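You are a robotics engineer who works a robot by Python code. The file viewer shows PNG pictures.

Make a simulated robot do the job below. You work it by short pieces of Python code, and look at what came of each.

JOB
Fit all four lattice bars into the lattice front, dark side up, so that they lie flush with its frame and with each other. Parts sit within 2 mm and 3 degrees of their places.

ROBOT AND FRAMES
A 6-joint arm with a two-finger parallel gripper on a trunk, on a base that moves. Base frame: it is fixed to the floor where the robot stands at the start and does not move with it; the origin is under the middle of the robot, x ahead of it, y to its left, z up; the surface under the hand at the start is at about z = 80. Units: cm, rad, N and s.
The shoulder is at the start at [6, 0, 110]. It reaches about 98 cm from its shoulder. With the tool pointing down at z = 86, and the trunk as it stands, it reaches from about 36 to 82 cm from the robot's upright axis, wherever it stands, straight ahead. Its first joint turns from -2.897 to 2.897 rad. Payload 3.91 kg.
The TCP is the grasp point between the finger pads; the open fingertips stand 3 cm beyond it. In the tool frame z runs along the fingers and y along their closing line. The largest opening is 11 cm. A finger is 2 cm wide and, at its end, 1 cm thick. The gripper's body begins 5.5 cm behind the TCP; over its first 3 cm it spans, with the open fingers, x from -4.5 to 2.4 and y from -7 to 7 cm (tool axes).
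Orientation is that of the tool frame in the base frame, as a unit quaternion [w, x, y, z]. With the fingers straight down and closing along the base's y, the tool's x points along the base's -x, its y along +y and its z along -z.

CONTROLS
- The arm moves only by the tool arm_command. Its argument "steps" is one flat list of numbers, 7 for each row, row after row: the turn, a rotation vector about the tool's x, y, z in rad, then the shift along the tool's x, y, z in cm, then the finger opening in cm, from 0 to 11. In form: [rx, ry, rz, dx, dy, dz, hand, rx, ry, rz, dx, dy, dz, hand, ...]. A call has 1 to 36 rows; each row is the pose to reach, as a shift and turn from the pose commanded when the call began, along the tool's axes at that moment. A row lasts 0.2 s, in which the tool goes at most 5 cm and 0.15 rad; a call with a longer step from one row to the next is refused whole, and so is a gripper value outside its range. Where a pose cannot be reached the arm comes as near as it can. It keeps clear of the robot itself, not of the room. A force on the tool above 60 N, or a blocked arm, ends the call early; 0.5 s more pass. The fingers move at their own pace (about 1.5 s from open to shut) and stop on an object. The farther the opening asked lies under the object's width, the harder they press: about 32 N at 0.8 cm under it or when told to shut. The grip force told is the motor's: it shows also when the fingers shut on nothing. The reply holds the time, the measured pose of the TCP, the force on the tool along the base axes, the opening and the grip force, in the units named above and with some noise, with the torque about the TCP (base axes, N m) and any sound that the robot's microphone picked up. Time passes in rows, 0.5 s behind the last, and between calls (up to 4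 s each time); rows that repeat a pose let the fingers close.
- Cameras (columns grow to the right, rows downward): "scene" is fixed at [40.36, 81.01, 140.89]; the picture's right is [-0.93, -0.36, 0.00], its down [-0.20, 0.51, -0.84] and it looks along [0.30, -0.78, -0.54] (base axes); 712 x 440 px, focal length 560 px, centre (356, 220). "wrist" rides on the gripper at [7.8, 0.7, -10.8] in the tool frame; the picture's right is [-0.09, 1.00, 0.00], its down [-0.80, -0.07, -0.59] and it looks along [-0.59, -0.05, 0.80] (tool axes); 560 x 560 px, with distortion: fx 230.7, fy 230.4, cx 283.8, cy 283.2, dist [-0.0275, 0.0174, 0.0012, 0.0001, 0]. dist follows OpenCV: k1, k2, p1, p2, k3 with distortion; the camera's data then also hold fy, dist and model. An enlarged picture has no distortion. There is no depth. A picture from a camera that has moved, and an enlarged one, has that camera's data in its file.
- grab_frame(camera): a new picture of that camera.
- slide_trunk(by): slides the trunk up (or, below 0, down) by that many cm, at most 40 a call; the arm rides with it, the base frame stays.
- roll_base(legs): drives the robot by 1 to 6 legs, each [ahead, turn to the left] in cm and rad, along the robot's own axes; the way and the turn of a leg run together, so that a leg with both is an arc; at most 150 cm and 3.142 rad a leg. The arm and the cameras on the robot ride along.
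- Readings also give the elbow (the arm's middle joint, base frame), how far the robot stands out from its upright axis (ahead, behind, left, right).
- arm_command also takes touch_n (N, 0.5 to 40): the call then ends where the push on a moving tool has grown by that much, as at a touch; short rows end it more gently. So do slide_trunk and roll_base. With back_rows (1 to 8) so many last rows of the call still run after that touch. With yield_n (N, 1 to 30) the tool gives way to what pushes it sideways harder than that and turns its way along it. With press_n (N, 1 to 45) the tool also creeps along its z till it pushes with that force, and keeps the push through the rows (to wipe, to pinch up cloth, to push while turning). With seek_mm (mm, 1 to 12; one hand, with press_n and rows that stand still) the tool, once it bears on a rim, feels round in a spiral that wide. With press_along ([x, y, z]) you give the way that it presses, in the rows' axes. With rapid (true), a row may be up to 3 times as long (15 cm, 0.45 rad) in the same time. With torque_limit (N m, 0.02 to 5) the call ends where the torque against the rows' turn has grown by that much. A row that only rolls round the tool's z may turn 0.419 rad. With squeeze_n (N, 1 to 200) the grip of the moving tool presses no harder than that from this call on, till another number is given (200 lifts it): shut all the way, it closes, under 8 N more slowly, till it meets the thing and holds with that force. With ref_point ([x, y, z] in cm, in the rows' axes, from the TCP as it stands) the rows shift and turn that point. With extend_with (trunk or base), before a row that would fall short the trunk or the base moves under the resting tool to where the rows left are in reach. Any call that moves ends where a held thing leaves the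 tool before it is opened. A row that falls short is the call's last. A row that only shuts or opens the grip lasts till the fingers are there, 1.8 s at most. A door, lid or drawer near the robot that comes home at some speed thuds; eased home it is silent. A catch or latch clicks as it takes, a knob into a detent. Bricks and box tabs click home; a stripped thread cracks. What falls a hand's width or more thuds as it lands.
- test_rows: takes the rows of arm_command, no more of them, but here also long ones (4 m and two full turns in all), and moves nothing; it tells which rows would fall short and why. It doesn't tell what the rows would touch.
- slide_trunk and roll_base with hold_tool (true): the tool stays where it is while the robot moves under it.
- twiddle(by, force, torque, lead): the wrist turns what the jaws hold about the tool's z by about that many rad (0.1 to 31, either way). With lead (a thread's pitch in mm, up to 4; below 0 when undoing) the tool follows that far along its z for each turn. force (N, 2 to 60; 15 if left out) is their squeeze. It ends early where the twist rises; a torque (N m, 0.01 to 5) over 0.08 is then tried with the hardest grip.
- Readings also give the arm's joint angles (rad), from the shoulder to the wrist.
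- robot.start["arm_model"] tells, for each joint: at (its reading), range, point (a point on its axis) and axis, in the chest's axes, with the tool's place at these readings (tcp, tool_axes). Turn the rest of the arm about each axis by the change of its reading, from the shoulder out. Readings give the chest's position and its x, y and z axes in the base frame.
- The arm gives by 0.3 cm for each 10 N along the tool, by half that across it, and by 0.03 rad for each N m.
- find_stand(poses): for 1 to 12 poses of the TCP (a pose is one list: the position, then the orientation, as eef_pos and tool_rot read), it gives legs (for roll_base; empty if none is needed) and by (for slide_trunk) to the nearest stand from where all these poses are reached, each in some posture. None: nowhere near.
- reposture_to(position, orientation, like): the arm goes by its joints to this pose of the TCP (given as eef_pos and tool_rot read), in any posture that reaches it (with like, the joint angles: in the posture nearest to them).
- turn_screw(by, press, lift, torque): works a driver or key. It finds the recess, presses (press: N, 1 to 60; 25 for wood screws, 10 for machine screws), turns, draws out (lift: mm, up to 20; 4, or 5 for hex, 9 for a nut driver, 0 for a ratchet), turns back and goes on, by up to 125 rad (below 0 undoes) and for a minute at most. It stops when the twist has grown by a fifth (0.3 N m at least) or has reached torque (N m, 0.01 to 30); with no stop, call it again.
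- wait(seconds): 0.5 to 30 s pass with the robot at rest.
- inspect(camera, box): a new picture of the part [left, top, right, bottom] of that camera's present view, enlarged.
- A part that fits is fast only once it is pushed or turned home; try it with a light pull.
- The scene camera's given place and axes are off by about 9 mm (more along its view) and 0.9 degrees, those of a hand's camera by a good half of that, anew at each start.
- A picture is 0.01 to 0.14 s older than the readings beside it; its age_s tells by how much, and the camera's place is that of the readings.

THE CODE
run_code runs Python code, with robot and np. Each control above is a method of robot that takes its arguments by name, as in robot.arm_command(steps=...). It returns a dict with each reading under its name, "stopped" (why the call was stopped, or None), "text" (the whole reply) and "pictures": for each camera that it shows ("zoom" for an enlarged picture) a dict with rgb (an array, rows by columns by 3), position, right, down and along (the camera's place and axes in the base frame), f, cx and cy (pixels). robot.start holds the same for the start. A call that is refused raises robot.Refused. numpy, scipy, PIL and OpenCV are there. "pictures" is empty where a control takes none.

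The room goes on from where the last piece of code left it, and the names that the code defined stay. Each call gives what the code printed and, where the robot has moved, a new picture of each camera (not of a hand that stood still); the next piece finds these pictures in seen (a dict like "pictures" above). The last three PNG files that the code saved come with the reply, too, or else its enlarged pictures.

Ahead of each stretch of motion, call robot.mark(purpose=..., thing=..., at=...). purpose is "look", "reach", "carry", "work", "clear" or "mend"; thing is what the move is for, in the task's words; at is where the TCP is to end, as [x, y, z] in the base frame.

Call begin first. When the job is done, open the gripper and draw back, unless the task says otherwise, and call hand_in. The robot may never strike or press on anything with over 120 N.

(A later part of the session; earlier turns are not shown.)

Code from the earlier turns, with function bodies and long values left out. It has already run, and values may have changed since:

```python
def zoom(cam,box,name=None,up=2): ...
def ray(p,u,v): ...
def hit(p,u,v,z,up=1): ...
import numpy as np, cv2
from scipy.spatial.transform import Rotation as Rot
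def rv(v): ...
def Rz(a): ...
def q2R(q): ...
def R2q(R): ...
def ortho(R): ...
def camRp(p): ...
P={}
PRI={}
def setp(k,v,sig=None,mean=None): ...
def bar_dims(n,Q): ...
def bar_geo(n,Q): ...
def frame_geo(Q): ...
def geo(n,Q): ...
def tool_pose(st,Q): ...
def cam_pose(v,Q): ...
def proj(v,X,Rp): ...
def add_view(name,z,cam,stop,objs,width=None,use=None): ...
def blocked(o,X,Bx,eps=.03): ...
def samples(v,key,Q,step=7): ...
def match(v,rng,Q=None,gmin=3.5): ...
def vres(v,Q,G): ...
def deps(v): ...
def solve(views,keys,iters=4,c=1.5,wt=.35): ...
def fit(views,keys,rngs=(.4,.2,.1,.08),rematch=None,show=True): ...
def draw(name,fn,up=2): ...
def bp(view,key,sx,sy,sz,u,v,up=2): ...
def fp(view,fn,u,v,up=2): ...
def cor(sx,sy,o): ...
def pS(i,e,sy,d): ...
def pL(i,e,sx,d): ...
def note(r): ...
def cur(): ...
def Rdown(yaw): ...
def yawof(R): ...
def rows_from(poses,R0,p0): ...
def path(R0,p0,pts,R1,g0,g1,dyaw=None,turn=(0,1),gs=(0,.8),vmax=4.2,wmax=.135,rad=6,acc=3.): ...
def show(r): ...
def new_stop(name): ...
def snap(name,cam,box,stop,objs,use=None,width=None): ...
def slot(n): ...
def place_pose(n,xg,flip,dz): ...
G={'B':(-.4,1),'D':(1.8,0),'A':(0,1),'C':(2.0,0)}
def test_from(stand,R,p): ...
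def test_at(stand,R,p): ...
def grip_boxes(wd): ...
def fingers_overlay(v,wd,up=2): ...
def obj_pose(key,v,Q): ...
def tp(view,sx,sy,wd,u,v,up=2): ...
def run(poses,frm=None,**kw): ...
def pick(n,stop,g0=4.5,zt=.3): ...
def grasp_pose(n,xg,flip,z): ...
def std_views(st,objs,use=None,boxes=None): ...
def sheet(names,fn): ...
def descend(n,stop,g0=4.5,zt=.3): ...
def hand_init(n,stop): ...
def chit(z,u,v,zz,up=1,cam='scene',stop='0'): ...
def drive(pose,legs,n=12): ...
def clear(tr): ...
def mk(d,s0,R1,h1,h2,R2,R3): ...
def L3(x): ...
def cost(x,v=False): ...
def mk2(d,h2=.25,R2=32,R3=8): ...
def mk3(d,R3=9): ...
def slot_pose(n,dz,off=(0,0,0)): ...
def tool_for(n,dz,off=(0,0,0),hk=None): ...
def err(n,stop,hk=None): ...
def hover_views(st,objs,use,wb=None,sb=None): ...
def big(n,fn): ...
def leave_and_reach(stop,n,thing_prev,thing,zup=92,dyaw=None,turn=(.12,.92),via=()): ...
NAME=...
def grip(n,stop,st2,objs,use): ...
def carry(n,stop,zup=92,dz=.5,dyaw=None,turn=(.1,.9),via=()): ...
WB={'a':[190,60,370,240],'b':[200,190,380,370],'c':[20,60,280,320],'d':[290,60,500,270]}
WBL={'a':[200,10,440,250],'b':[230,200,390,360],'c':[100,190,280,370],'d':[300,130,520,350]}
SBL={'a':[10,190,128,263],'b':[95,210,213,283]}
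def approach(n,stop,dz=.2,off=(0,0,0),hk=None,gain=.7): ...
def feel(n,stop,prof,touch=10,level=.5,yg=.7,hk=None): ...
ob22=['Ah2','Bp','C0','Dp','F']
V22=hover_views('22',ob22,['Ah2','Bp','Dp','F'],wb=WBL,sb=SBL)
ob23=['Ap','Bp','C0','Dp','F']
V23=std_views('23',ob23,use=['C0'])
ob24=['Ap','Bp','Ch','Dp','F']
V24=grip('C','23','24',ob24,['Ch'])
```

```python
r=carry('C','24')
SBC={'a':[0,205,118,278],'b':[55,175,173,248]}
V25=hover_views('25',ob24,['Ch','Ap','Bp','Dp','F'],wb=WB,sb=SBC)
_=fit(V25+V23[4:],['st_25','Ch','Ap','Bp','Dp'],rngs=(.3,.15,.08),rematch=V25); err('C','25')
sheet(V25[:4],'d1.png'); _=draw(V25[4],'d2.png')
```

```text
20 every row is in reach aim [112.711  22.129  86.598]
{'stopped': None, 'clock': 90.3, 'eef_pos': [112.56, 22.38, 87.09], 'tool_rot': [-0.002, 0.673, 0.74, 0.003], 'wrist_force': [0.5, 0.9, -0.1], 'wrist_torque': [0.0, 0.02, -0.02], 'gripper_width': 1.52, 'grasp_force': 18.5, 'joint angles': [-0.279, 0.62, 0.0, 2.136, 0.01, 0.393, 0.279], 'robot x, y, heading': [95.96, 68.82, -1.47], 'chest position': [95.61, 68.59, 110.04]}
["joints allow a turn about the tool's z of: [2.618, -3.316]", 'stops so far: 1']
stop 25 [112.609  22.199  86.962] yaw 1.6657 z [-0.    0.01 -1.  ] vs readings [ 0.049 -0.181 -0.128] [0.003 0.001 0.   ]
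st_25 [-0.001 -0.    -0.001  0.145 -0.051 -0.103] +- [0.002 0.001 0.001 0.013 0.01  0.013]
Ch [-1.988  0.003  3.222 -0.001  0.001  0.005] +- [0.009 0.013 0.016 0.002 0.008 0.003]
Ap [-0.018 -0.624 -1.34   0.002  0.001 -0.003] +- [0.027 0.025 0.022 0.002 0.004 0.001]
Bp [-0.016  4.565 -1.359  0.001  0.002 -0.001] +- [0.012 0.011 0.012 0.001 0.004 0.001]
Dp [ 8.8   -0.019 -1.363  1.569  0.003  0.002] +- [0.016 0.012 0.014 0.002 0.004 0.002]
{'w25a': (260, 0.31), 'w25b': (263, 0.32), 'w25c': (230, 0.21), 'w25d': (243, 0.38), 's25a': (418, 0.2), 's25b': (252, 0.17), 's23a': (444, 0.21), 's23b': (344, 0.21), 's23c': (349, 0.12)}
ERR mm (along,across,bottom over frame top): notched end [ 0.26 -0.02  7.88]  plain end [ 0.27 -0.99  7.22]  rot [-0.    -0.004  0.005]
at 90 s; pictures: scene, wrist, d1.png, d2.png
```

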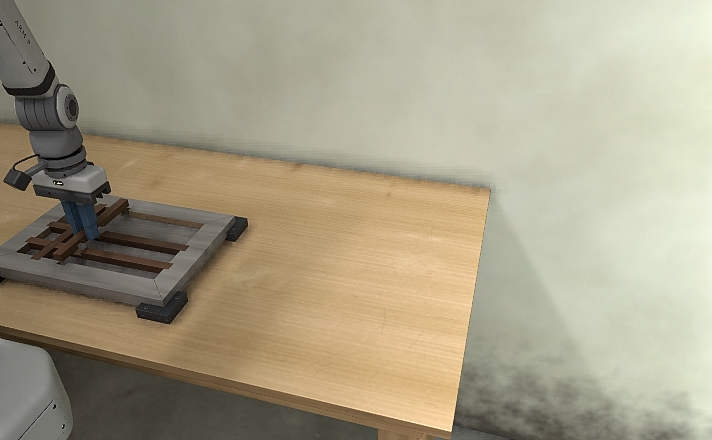

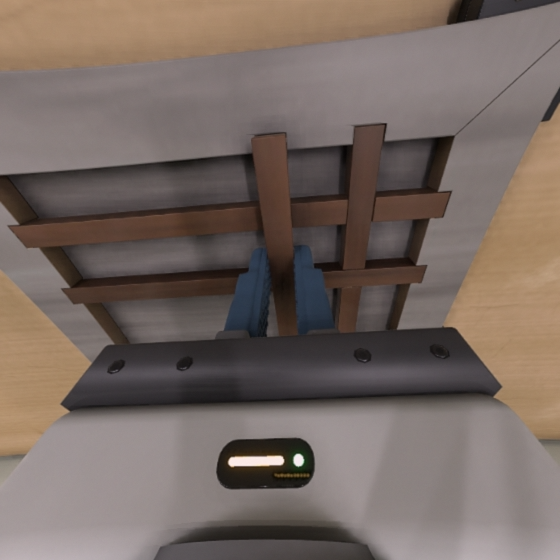

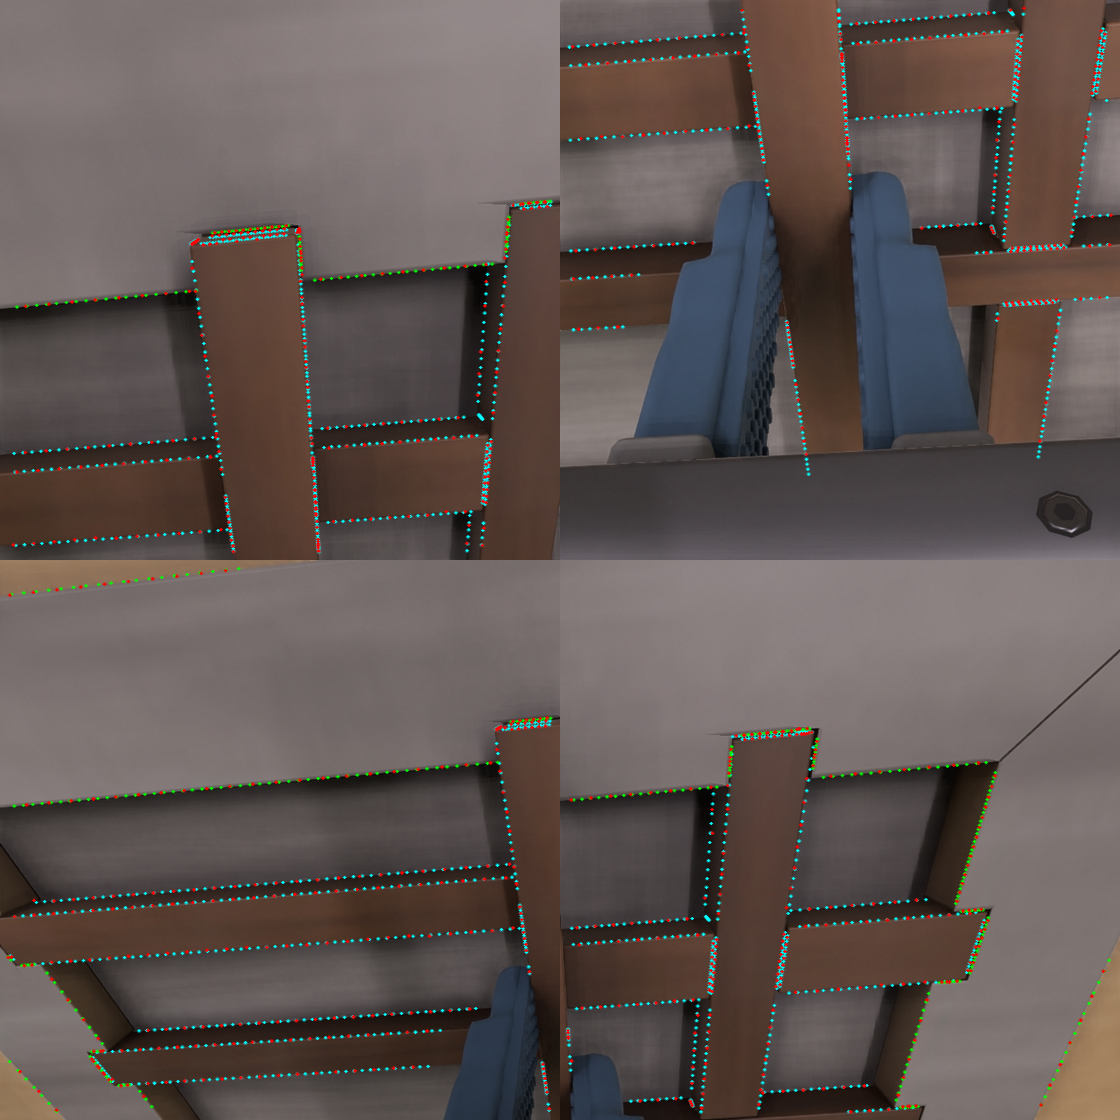

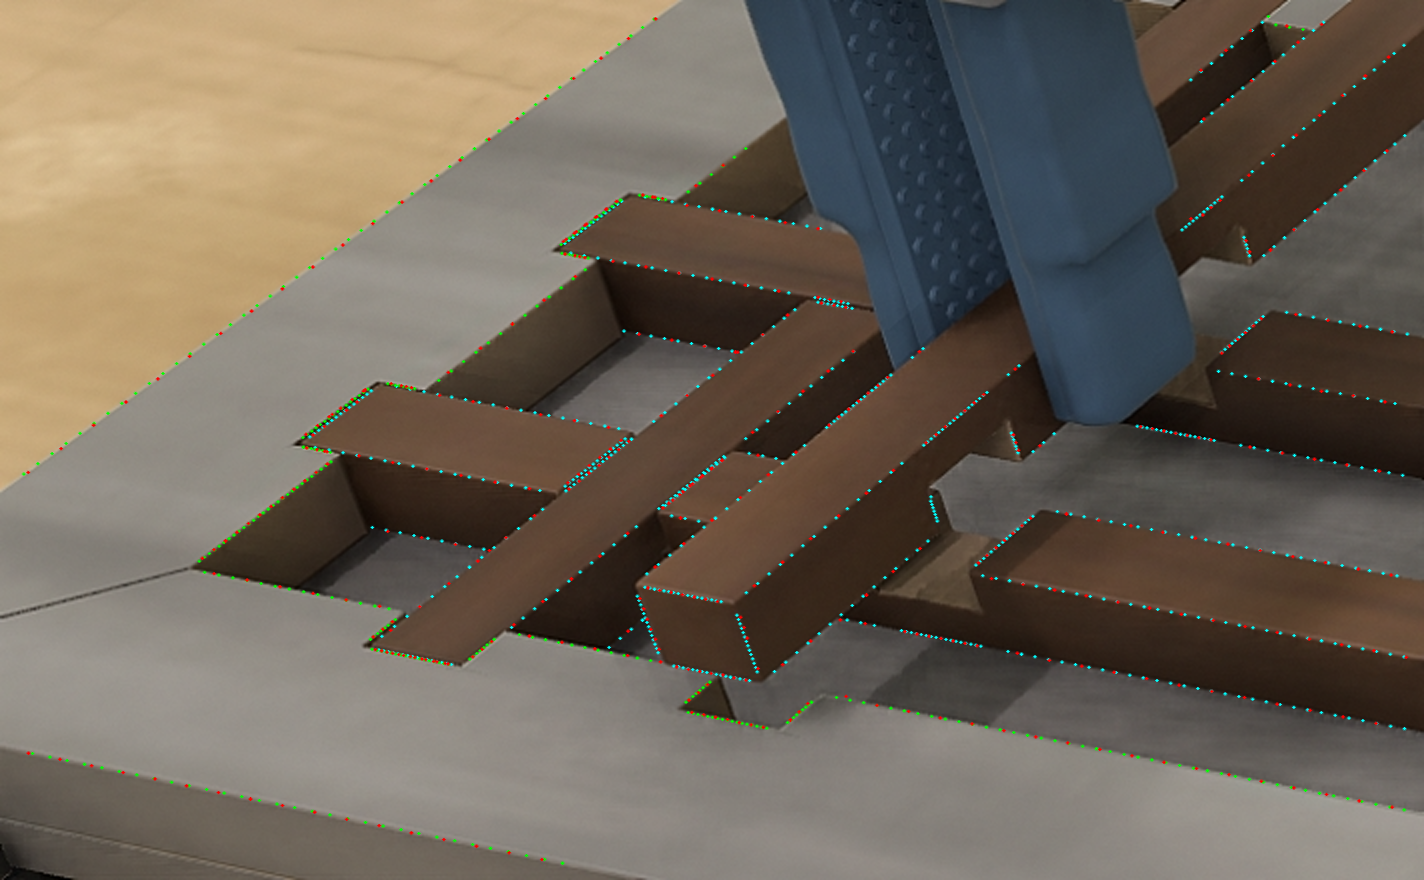

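```python
r=approach('C','25',.22,off=(-.01,-.015,0),gain=.6)
V26=hover_views('26',ob24,['Ch','Ap','Bp','Dp','F'],wb=WB,sb=SBC)
_=fit(V26,['st_26'],rngs=(.3,.15,.08)); err('C','26'); big(V26[0],'d1.png')
```

```text
shift [-0.028 -0.02  -0.542] [-0.002 -0.    -0.003]
{'stopped': None, 'clock': 91.1, 'eef_pos': [112.57, 22.4, 86.54], 'tool_rot': [-0.002, 0.677, 0.736, 0.004], 'wrist_force': [-0.3, 0.0, -0.9], 'wrist_torque': [0.0, -0.01, 0.0], 'gripper_width': 1.52, 'grasp_force': 19.8, 'joint angles': [-0.281, 0.632, 0.0, 2.138, 0.01, 0.379, 0.288], 'robot x, y, heading': [95.96, 68.82, -1.47], 'chest position': [95.61, 68.58, 110.03]}
["joints allow a turn about the tool's z of: [2.618, -3.316]", 'stops so far: 1']
stop 26 [112.562  22.275  86.362] yaw 1.6578 z [ 0.002  0.009 -1.   ] vs readings [-0.008 -0.125 -0.178] [0.    0.    0.004]
st_26 [ 0.     0.002 -0.001  0.174 -0.045 -0.057] +- [0.001 0.001 0.001 0.009 0.006 0.009]
{'w26a': (240, 0.26), 'w26b': (253, 0.33), 'w26c': (221, 0.22), 'w26d': (235, 0.38), 's26a': (425, 0.19), 's26b': (237, 0.16)}
ERR mm (along,across,bottom over frame top): notched end [ 1.09 -0.56  2.32]  plain end [1.09 0.07 1.71]  rot [-0.001 -0.003 -0.004]
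at 91 s; pictures: scene, wrist, d1.png
```

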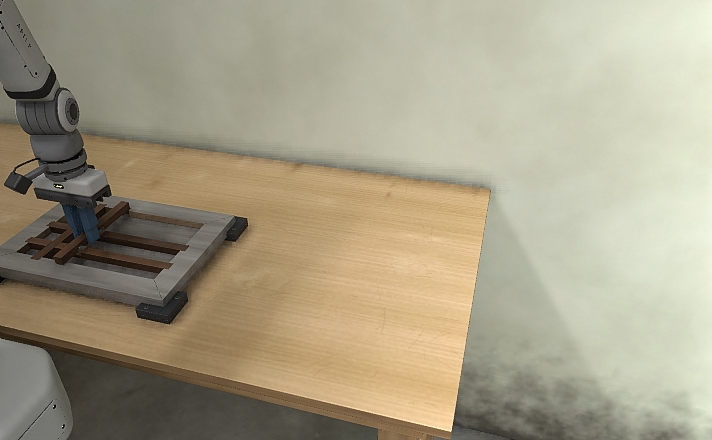

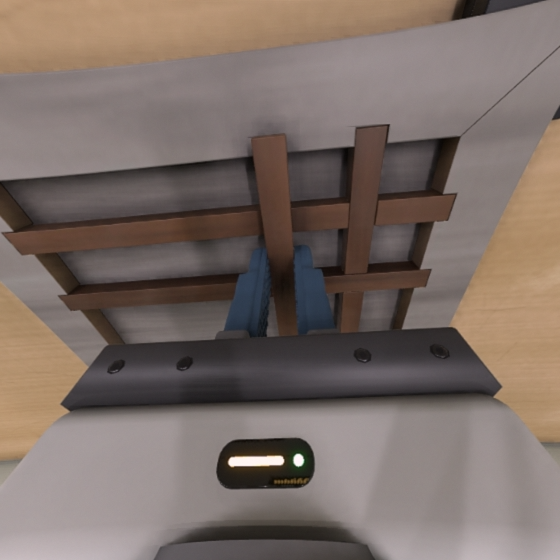

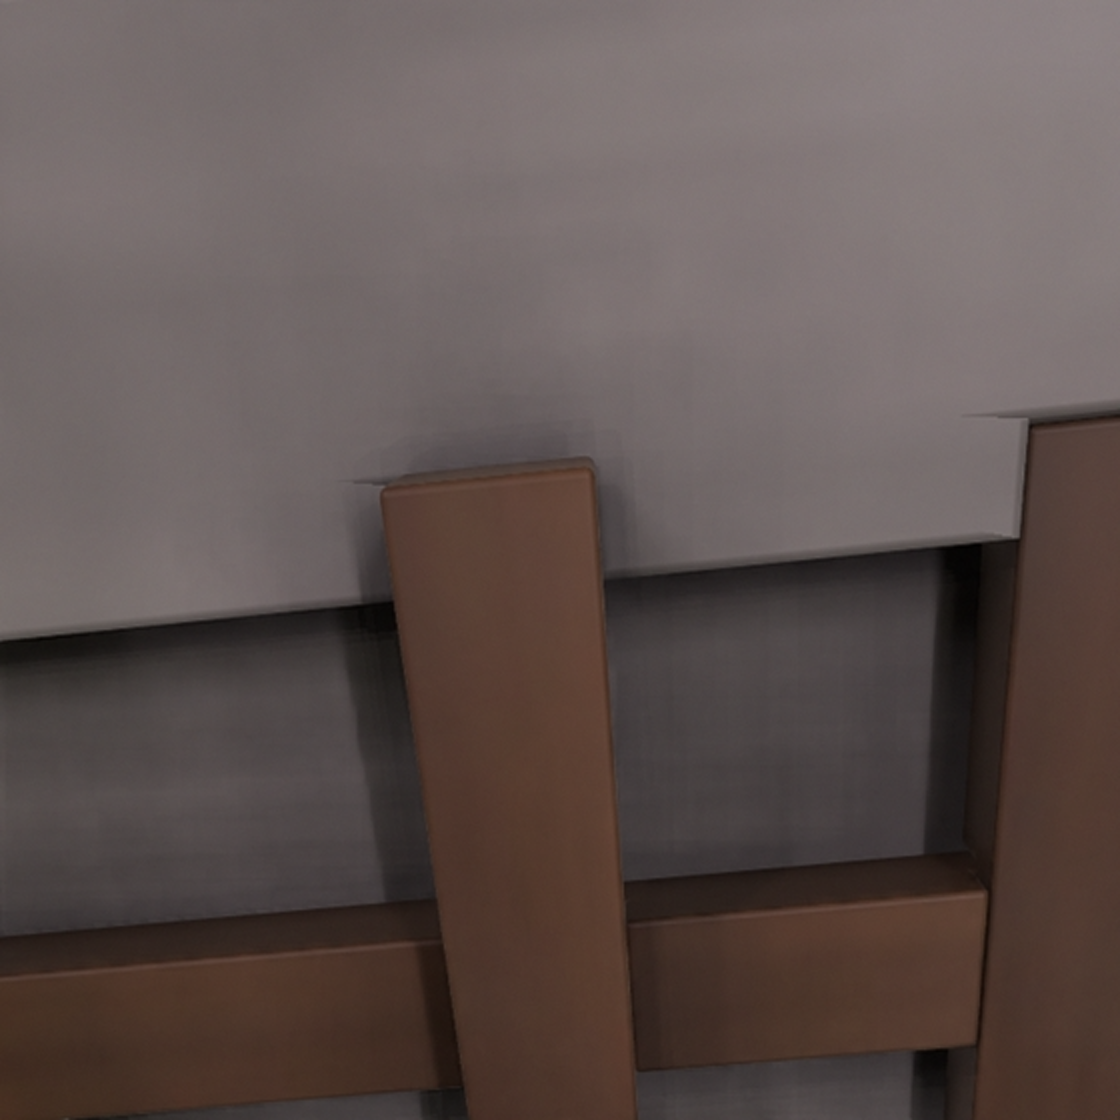

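```python
r=feel('C','26',[(.07,-.01,.02),(.04,0,-.1),(.01,0,-.15),(-.02,.005,-.18),(-.05,.01,-.2),(-.035,.01,-.32),(-.015,.01,-.55),(-.015,.01,-.8),(-.015,.01,-1.1),(-.015,.01,-1.35),(-.015,.01,-1.5)],yg=.5)
setp('Ch2',P['Ch'],[.2,.05,.2,.01,.02,.03]); ob27=['Ap','Bp','Ch2','Dp','F']
V27=hover_views('27',ob27,ob27,wb=WB,sb=SBC)
_=fit(V27,['st_27','Ch2'],rngs=(.3,.15,.08)); err('C','27','Ch2'); big(V27[4],'d2.png'); big(V27[5],'d3.png')
```

```text
{'stopped': None, 'clock': 93.5, 'eef_pos': [112.52, 22.1, 84.91], 'tool_rot': [-0.001, 0.677, 0.736, 0.003], 'wrist_force': [-1.0, 1.2, 3.3], 'wrist_torque': [-0.12, 0.02, 0.03], 'gripper_width': 1.52, 'grasp_force': 19.0, 'joint angles': [-0.279, 0.67, 0.0, 2.131, 0.009, 0.346, 0.286], 'robot x, y, heading': [95.96, 68.82, -1.47], 'chest position': [95.6, 68.61, 110.04]}
["joints allow a turn about the tool's z of: [2.618, -3.316]", 'stops so far: 1']
stop 27 [112.542  22.116  84.773] yaw 1.6573 z [ 0.003  0.006 -1.   ] vs readings [ 0.022  0.016 -0.137] [ 0.    -0.     0.003]
st_27 [-0.001  0.002 -0.     0.175 -0.014 -0.037] +- [0.002 0.001 0.001 0.006 0.006 0.01 ]
Ch2 [-1.984 -0.01   3.223 -0.001  0.     0.007] +- [0.009 0.016 0.017 0.002 0.01  0.003]
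{'w27a': (251, 0.3), 'w27b': (256, 0.28), 'w27c': (214, 0.16), 'w27d': (243, 0.38), 's27a': (385, 0.22), 's27b': (195, 0.18)}
ERR mm (along,across,bottom over frame top): notched end [ -0.27  -0.15 -13.84]  plain end [ -0.27   0.52 -13.36]  rot [-0.001  0.003 -0.004]
at 94 s; pictures: scene, wrist, d2.png, d3.png
```

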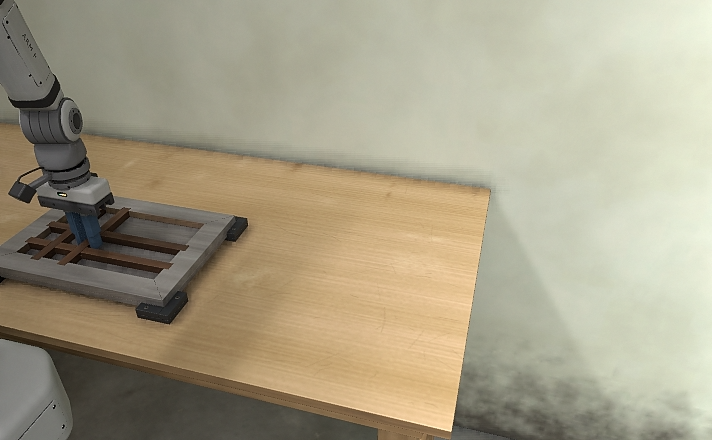

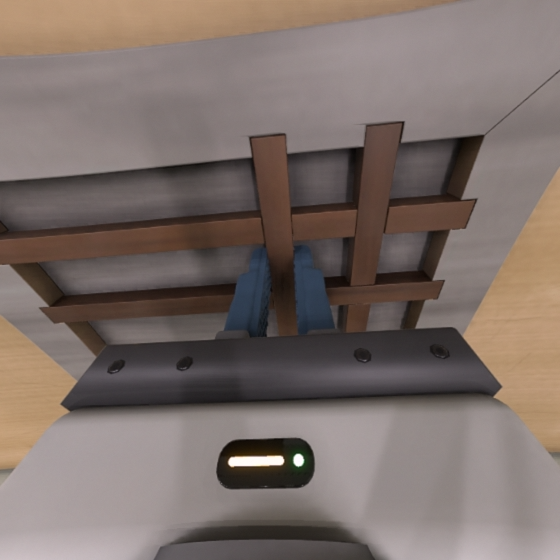

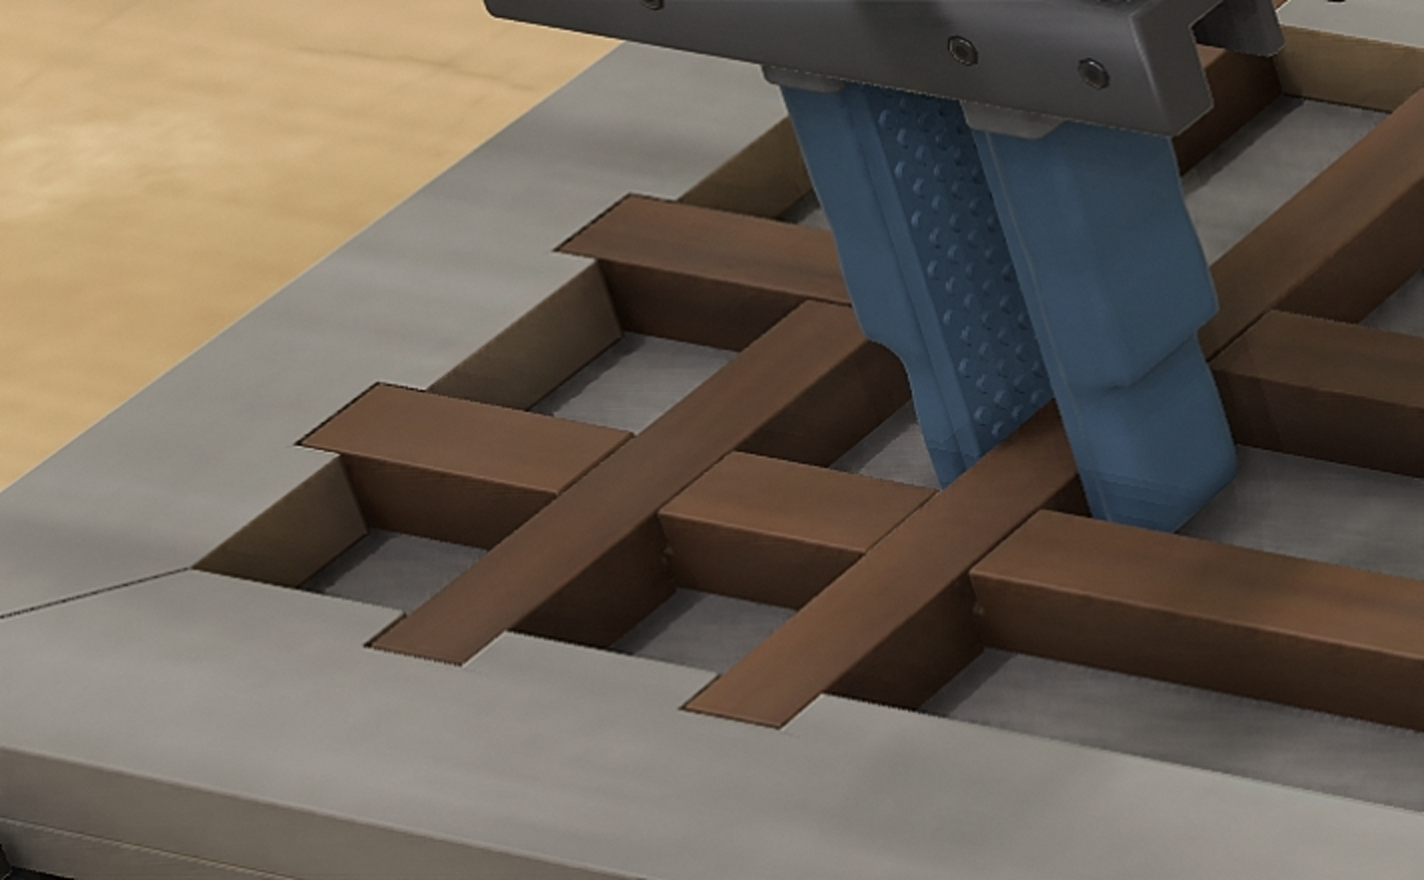

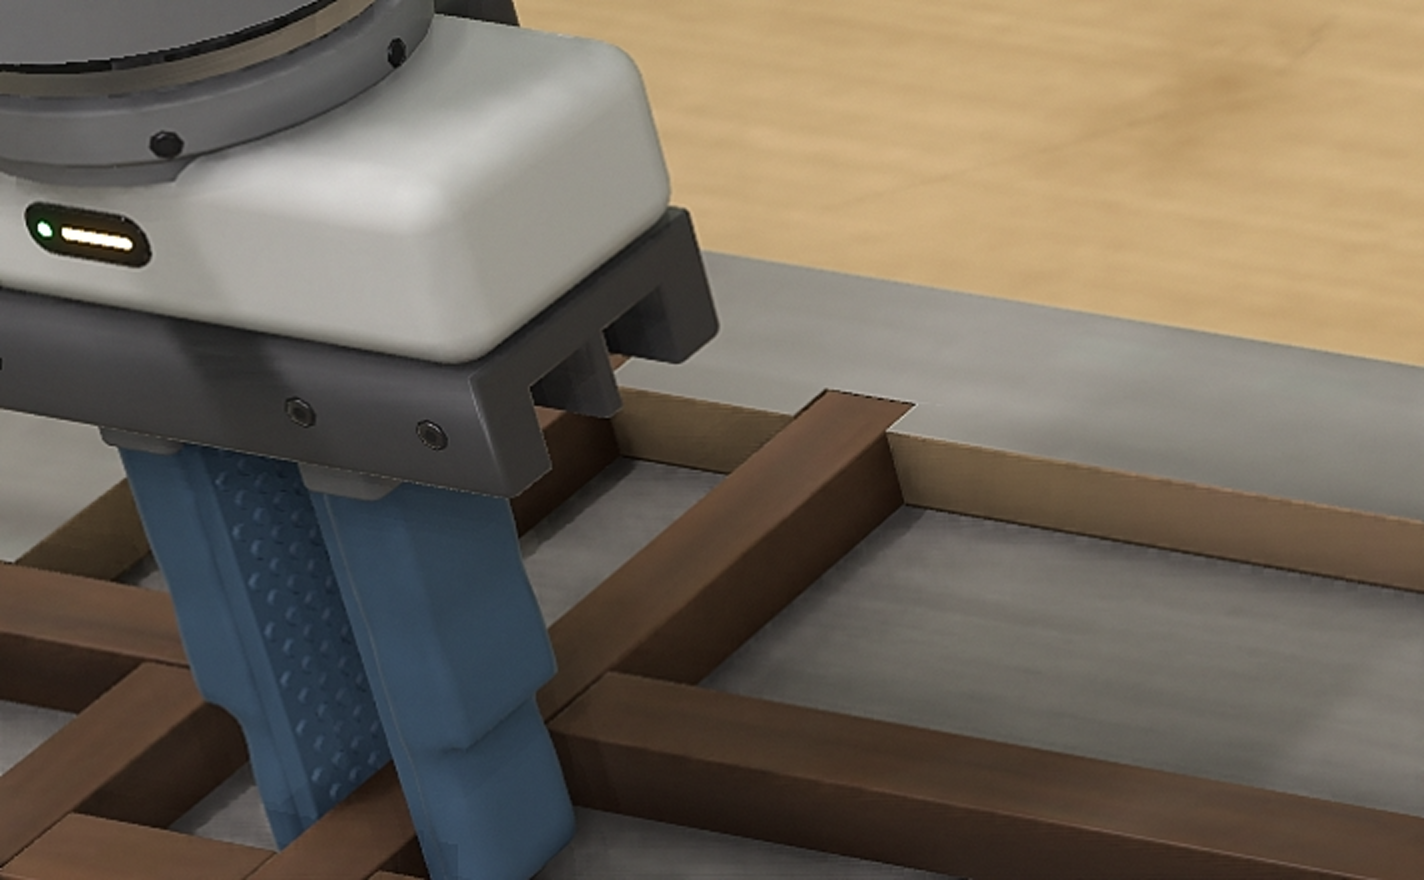

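```python
R0,p0=tool_pose('27',P); pe=p0+[0,0,19]
robot.mark(purpose='clear',thing=NAME['C'],at=[float(x) for x in pe])
r=run([(R0,p0,2.8)]+path(R0,p0,[pe],R0,2.8,8,gs=(.3,.9),vmax=3.5,acc=3),frm=(R0,p0))
setp('Cp',[P['np'][1],0,-1.35,np.pi/2,0,0],[.3,.3,.3,.02,.02,.02])
for k in('Ap','Bp','Dp'): PRI[k]=(PRI[k][0],np.array([.3,.3,.3,.02,.02,.02]))
obF=['Ap','Bp','Cp','Dp','F']
VF=hover_views('28',obF,obF,wb={'a':[200,110,370,280],'b':[100,110,270,280],'c':[90,70,390,370]},sb={'a':[0,205,118,278],'b':[50,175,168,248],'c':[95,215,213,288]})
_=fit(VF,['st_28','Ap','Bp','Cp','Dp'],rngs=(.3,.15,.08))
for n in 'BDAC':
    print(n,'top over frame top, mm: %.2f'%((P[n+'p'][2]+P['bd'][3])*10),end=' '); err(n,'28',n+'p')
big(VF[2],'d1.png'); _=zoom('scene',[0,175,250,329],'d2.png')
```

```text
{'stopped': None, 'clock': 96.4, 'eef_pos': [112.54, 22.12, 103.72], 'tool_rot': [-0.003, 0.677, 0.736, 0.003], 'wrist_force': [-0.2, -0.2, -0.5], 'wrist_torque': [0.0, -0.01, 0.02], 'gripper_width': 8.02, 'grasp_force': 0.0, 'joint angles': [-0.279, 0.279, 0.0, 2.065, 0.003, 0.806, 0.293], 'robot x, y, heading': [95.96, 68.82, -1.47], 'chest position': [95.61, 68.6, 110.03]}
["joints allow a turn about the tool's z of: [2.618, -3.316]", 'stops so far: 1']
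stop 28 [112.542  22.332 103.658] yaw 1.6578 z [-0.001  0.009 -1.   ] vs readings [ 0.002  0.212 -0.062] [0.001 0.    0.004]
st_28 [-0.001  0.001 -0.001  0.153 -0.187 -0.013] +- [0.002 0.002 0.001 0.045 0.043 0.024]
Ap [ 0.059 -0.634 -1.347  0.001  0.002 -0.002] +- [0.022 0.018 0.016 0.002 0.008 0.002]
Bp [-0.01   4.54  -1.381  0.005  0.001 -0.005] +- [0.02  0.016 0.015 0.002 0.009 0.002]
Cp [ 3.589 -0.046 -1.345  1.565  0.01   0.003] +- [0.021 0.02  0.017 0.002 0.01  0.002]
Dp [ 8.813 -0.042 -1.378  1.567  0.002  0.005] +- [0.023 0.018 0.017 0.003 0.01  0.002]
{'w28a': (433, 0.43), 'w28b': (204, 0.23), 'w28c': (371, 0.42), 's28a': (507, 0.23), 's28b': (379, 0.22), 's28c': (341, 0.16)}
B top over frame top, mm: -0.48 ERR mm (along,across,bottom over frame top): notched end [ -0.1    0.24 -13.09]  plain end [ -0.1   -1.31 -14.54]  rot [ 0.001 -0.005  0.005]
D top over frame top, mm: -0.45 ERR mm (along,across,bottom over frame top): notched end [ -0.42  -0.2  -14.21]  plain end [ -0.42   0.5  -13.36]  rot [ 0.002  0.005 -0.004]
A top over frame top, mm: -0.14 ERR mm (along,across,bottom over frame top): notched end [  0.59  -0.   -13.22]  plain end [  0.59  -0.41 -13.72]  rot [ 0.002 -0.002  0.001]
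C top over frame top, mm: -0.12 ERR mm (along,across,bottom over frame top): notched end [ -0.47  -0.2  -13.75]  plain end [ -0.46   0.8  -13.16]  rot [ 0.01   0.003 -0.005]
at 96 s; pictures: scene, wrist, d1.png, d2.png
```

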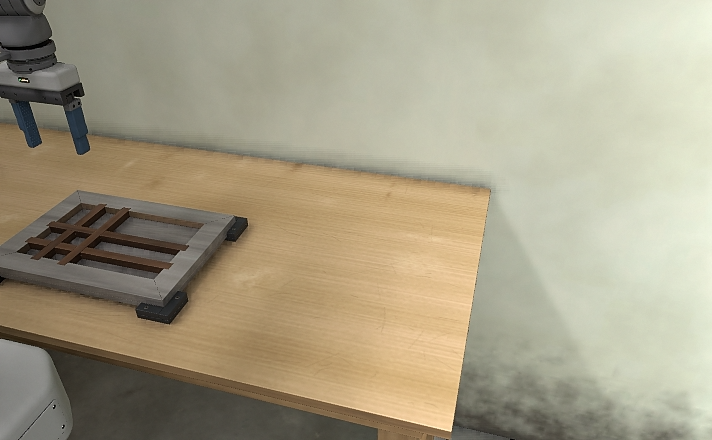

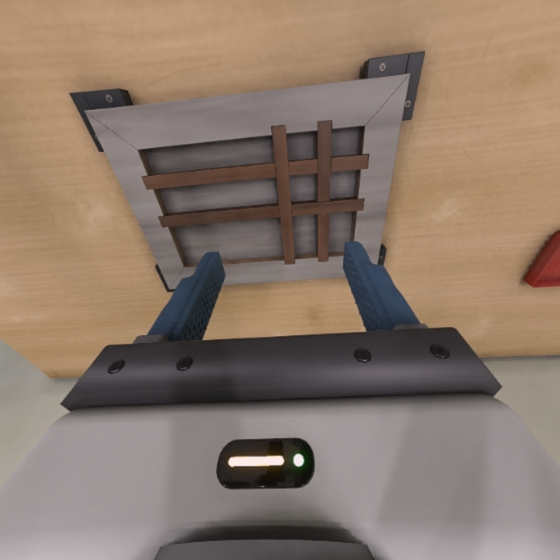

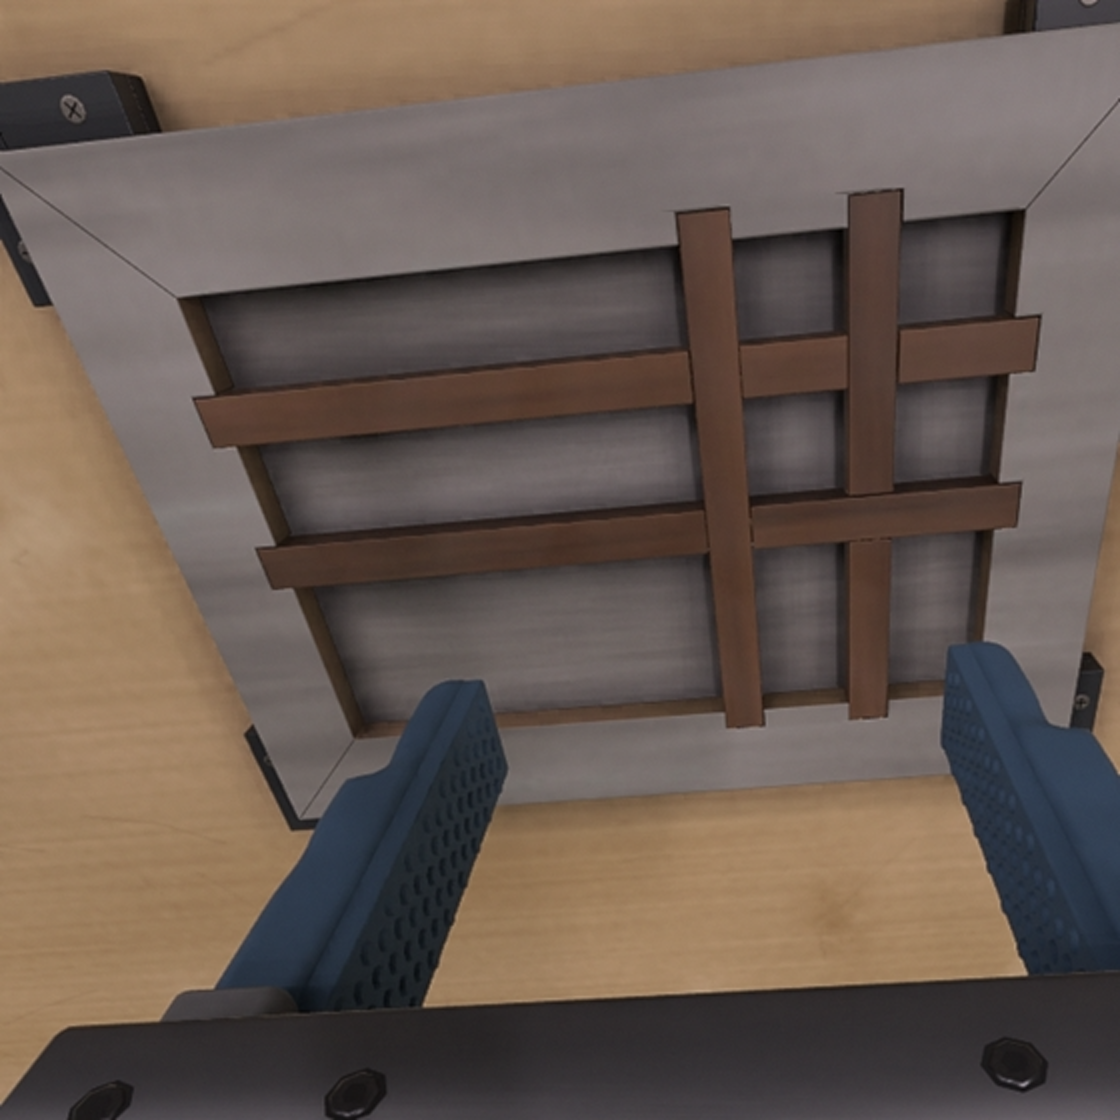

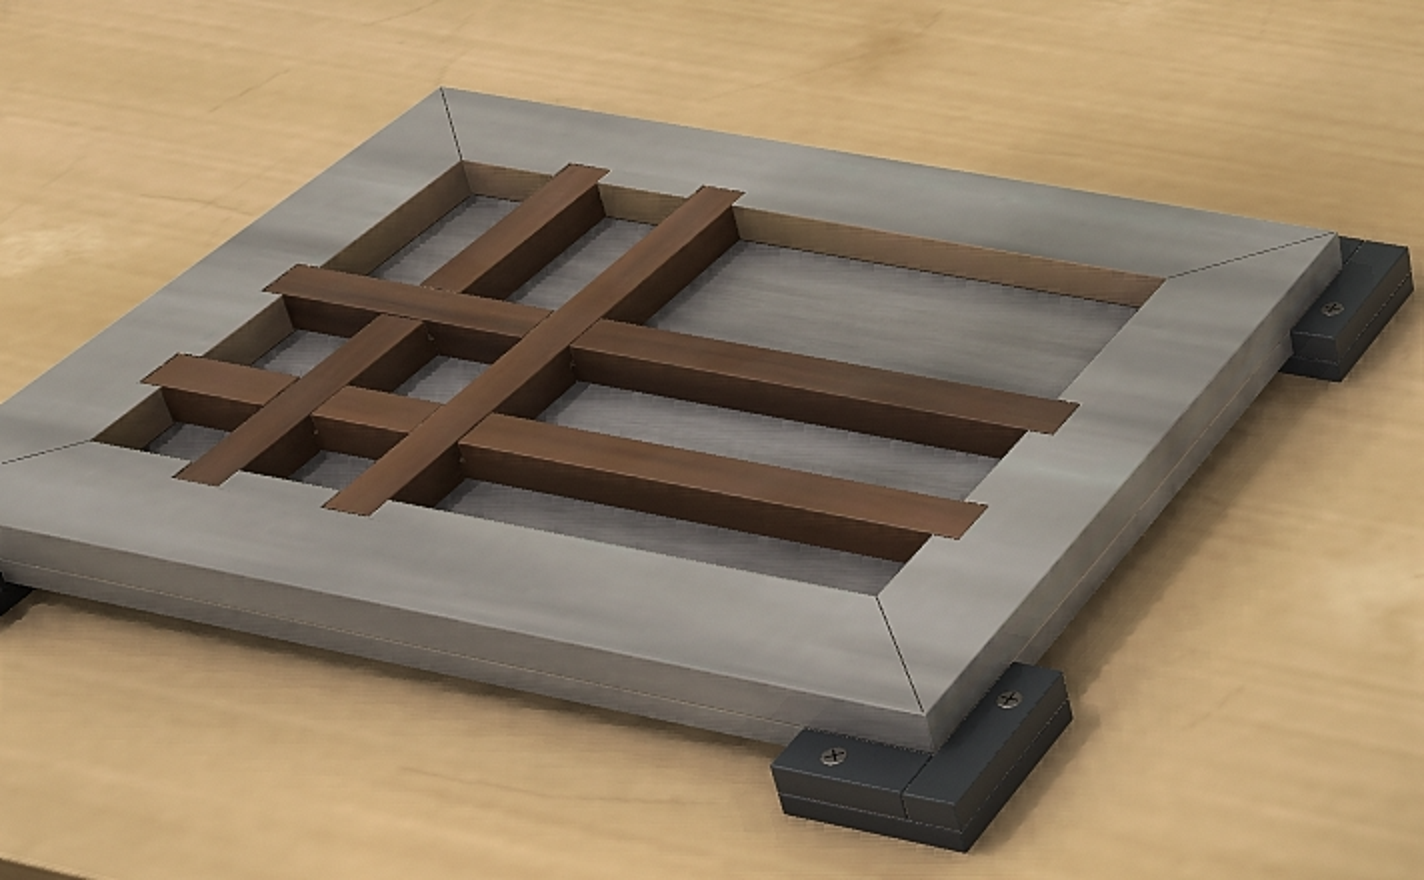

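Request:
hand_in()

```text
Handed in.
```

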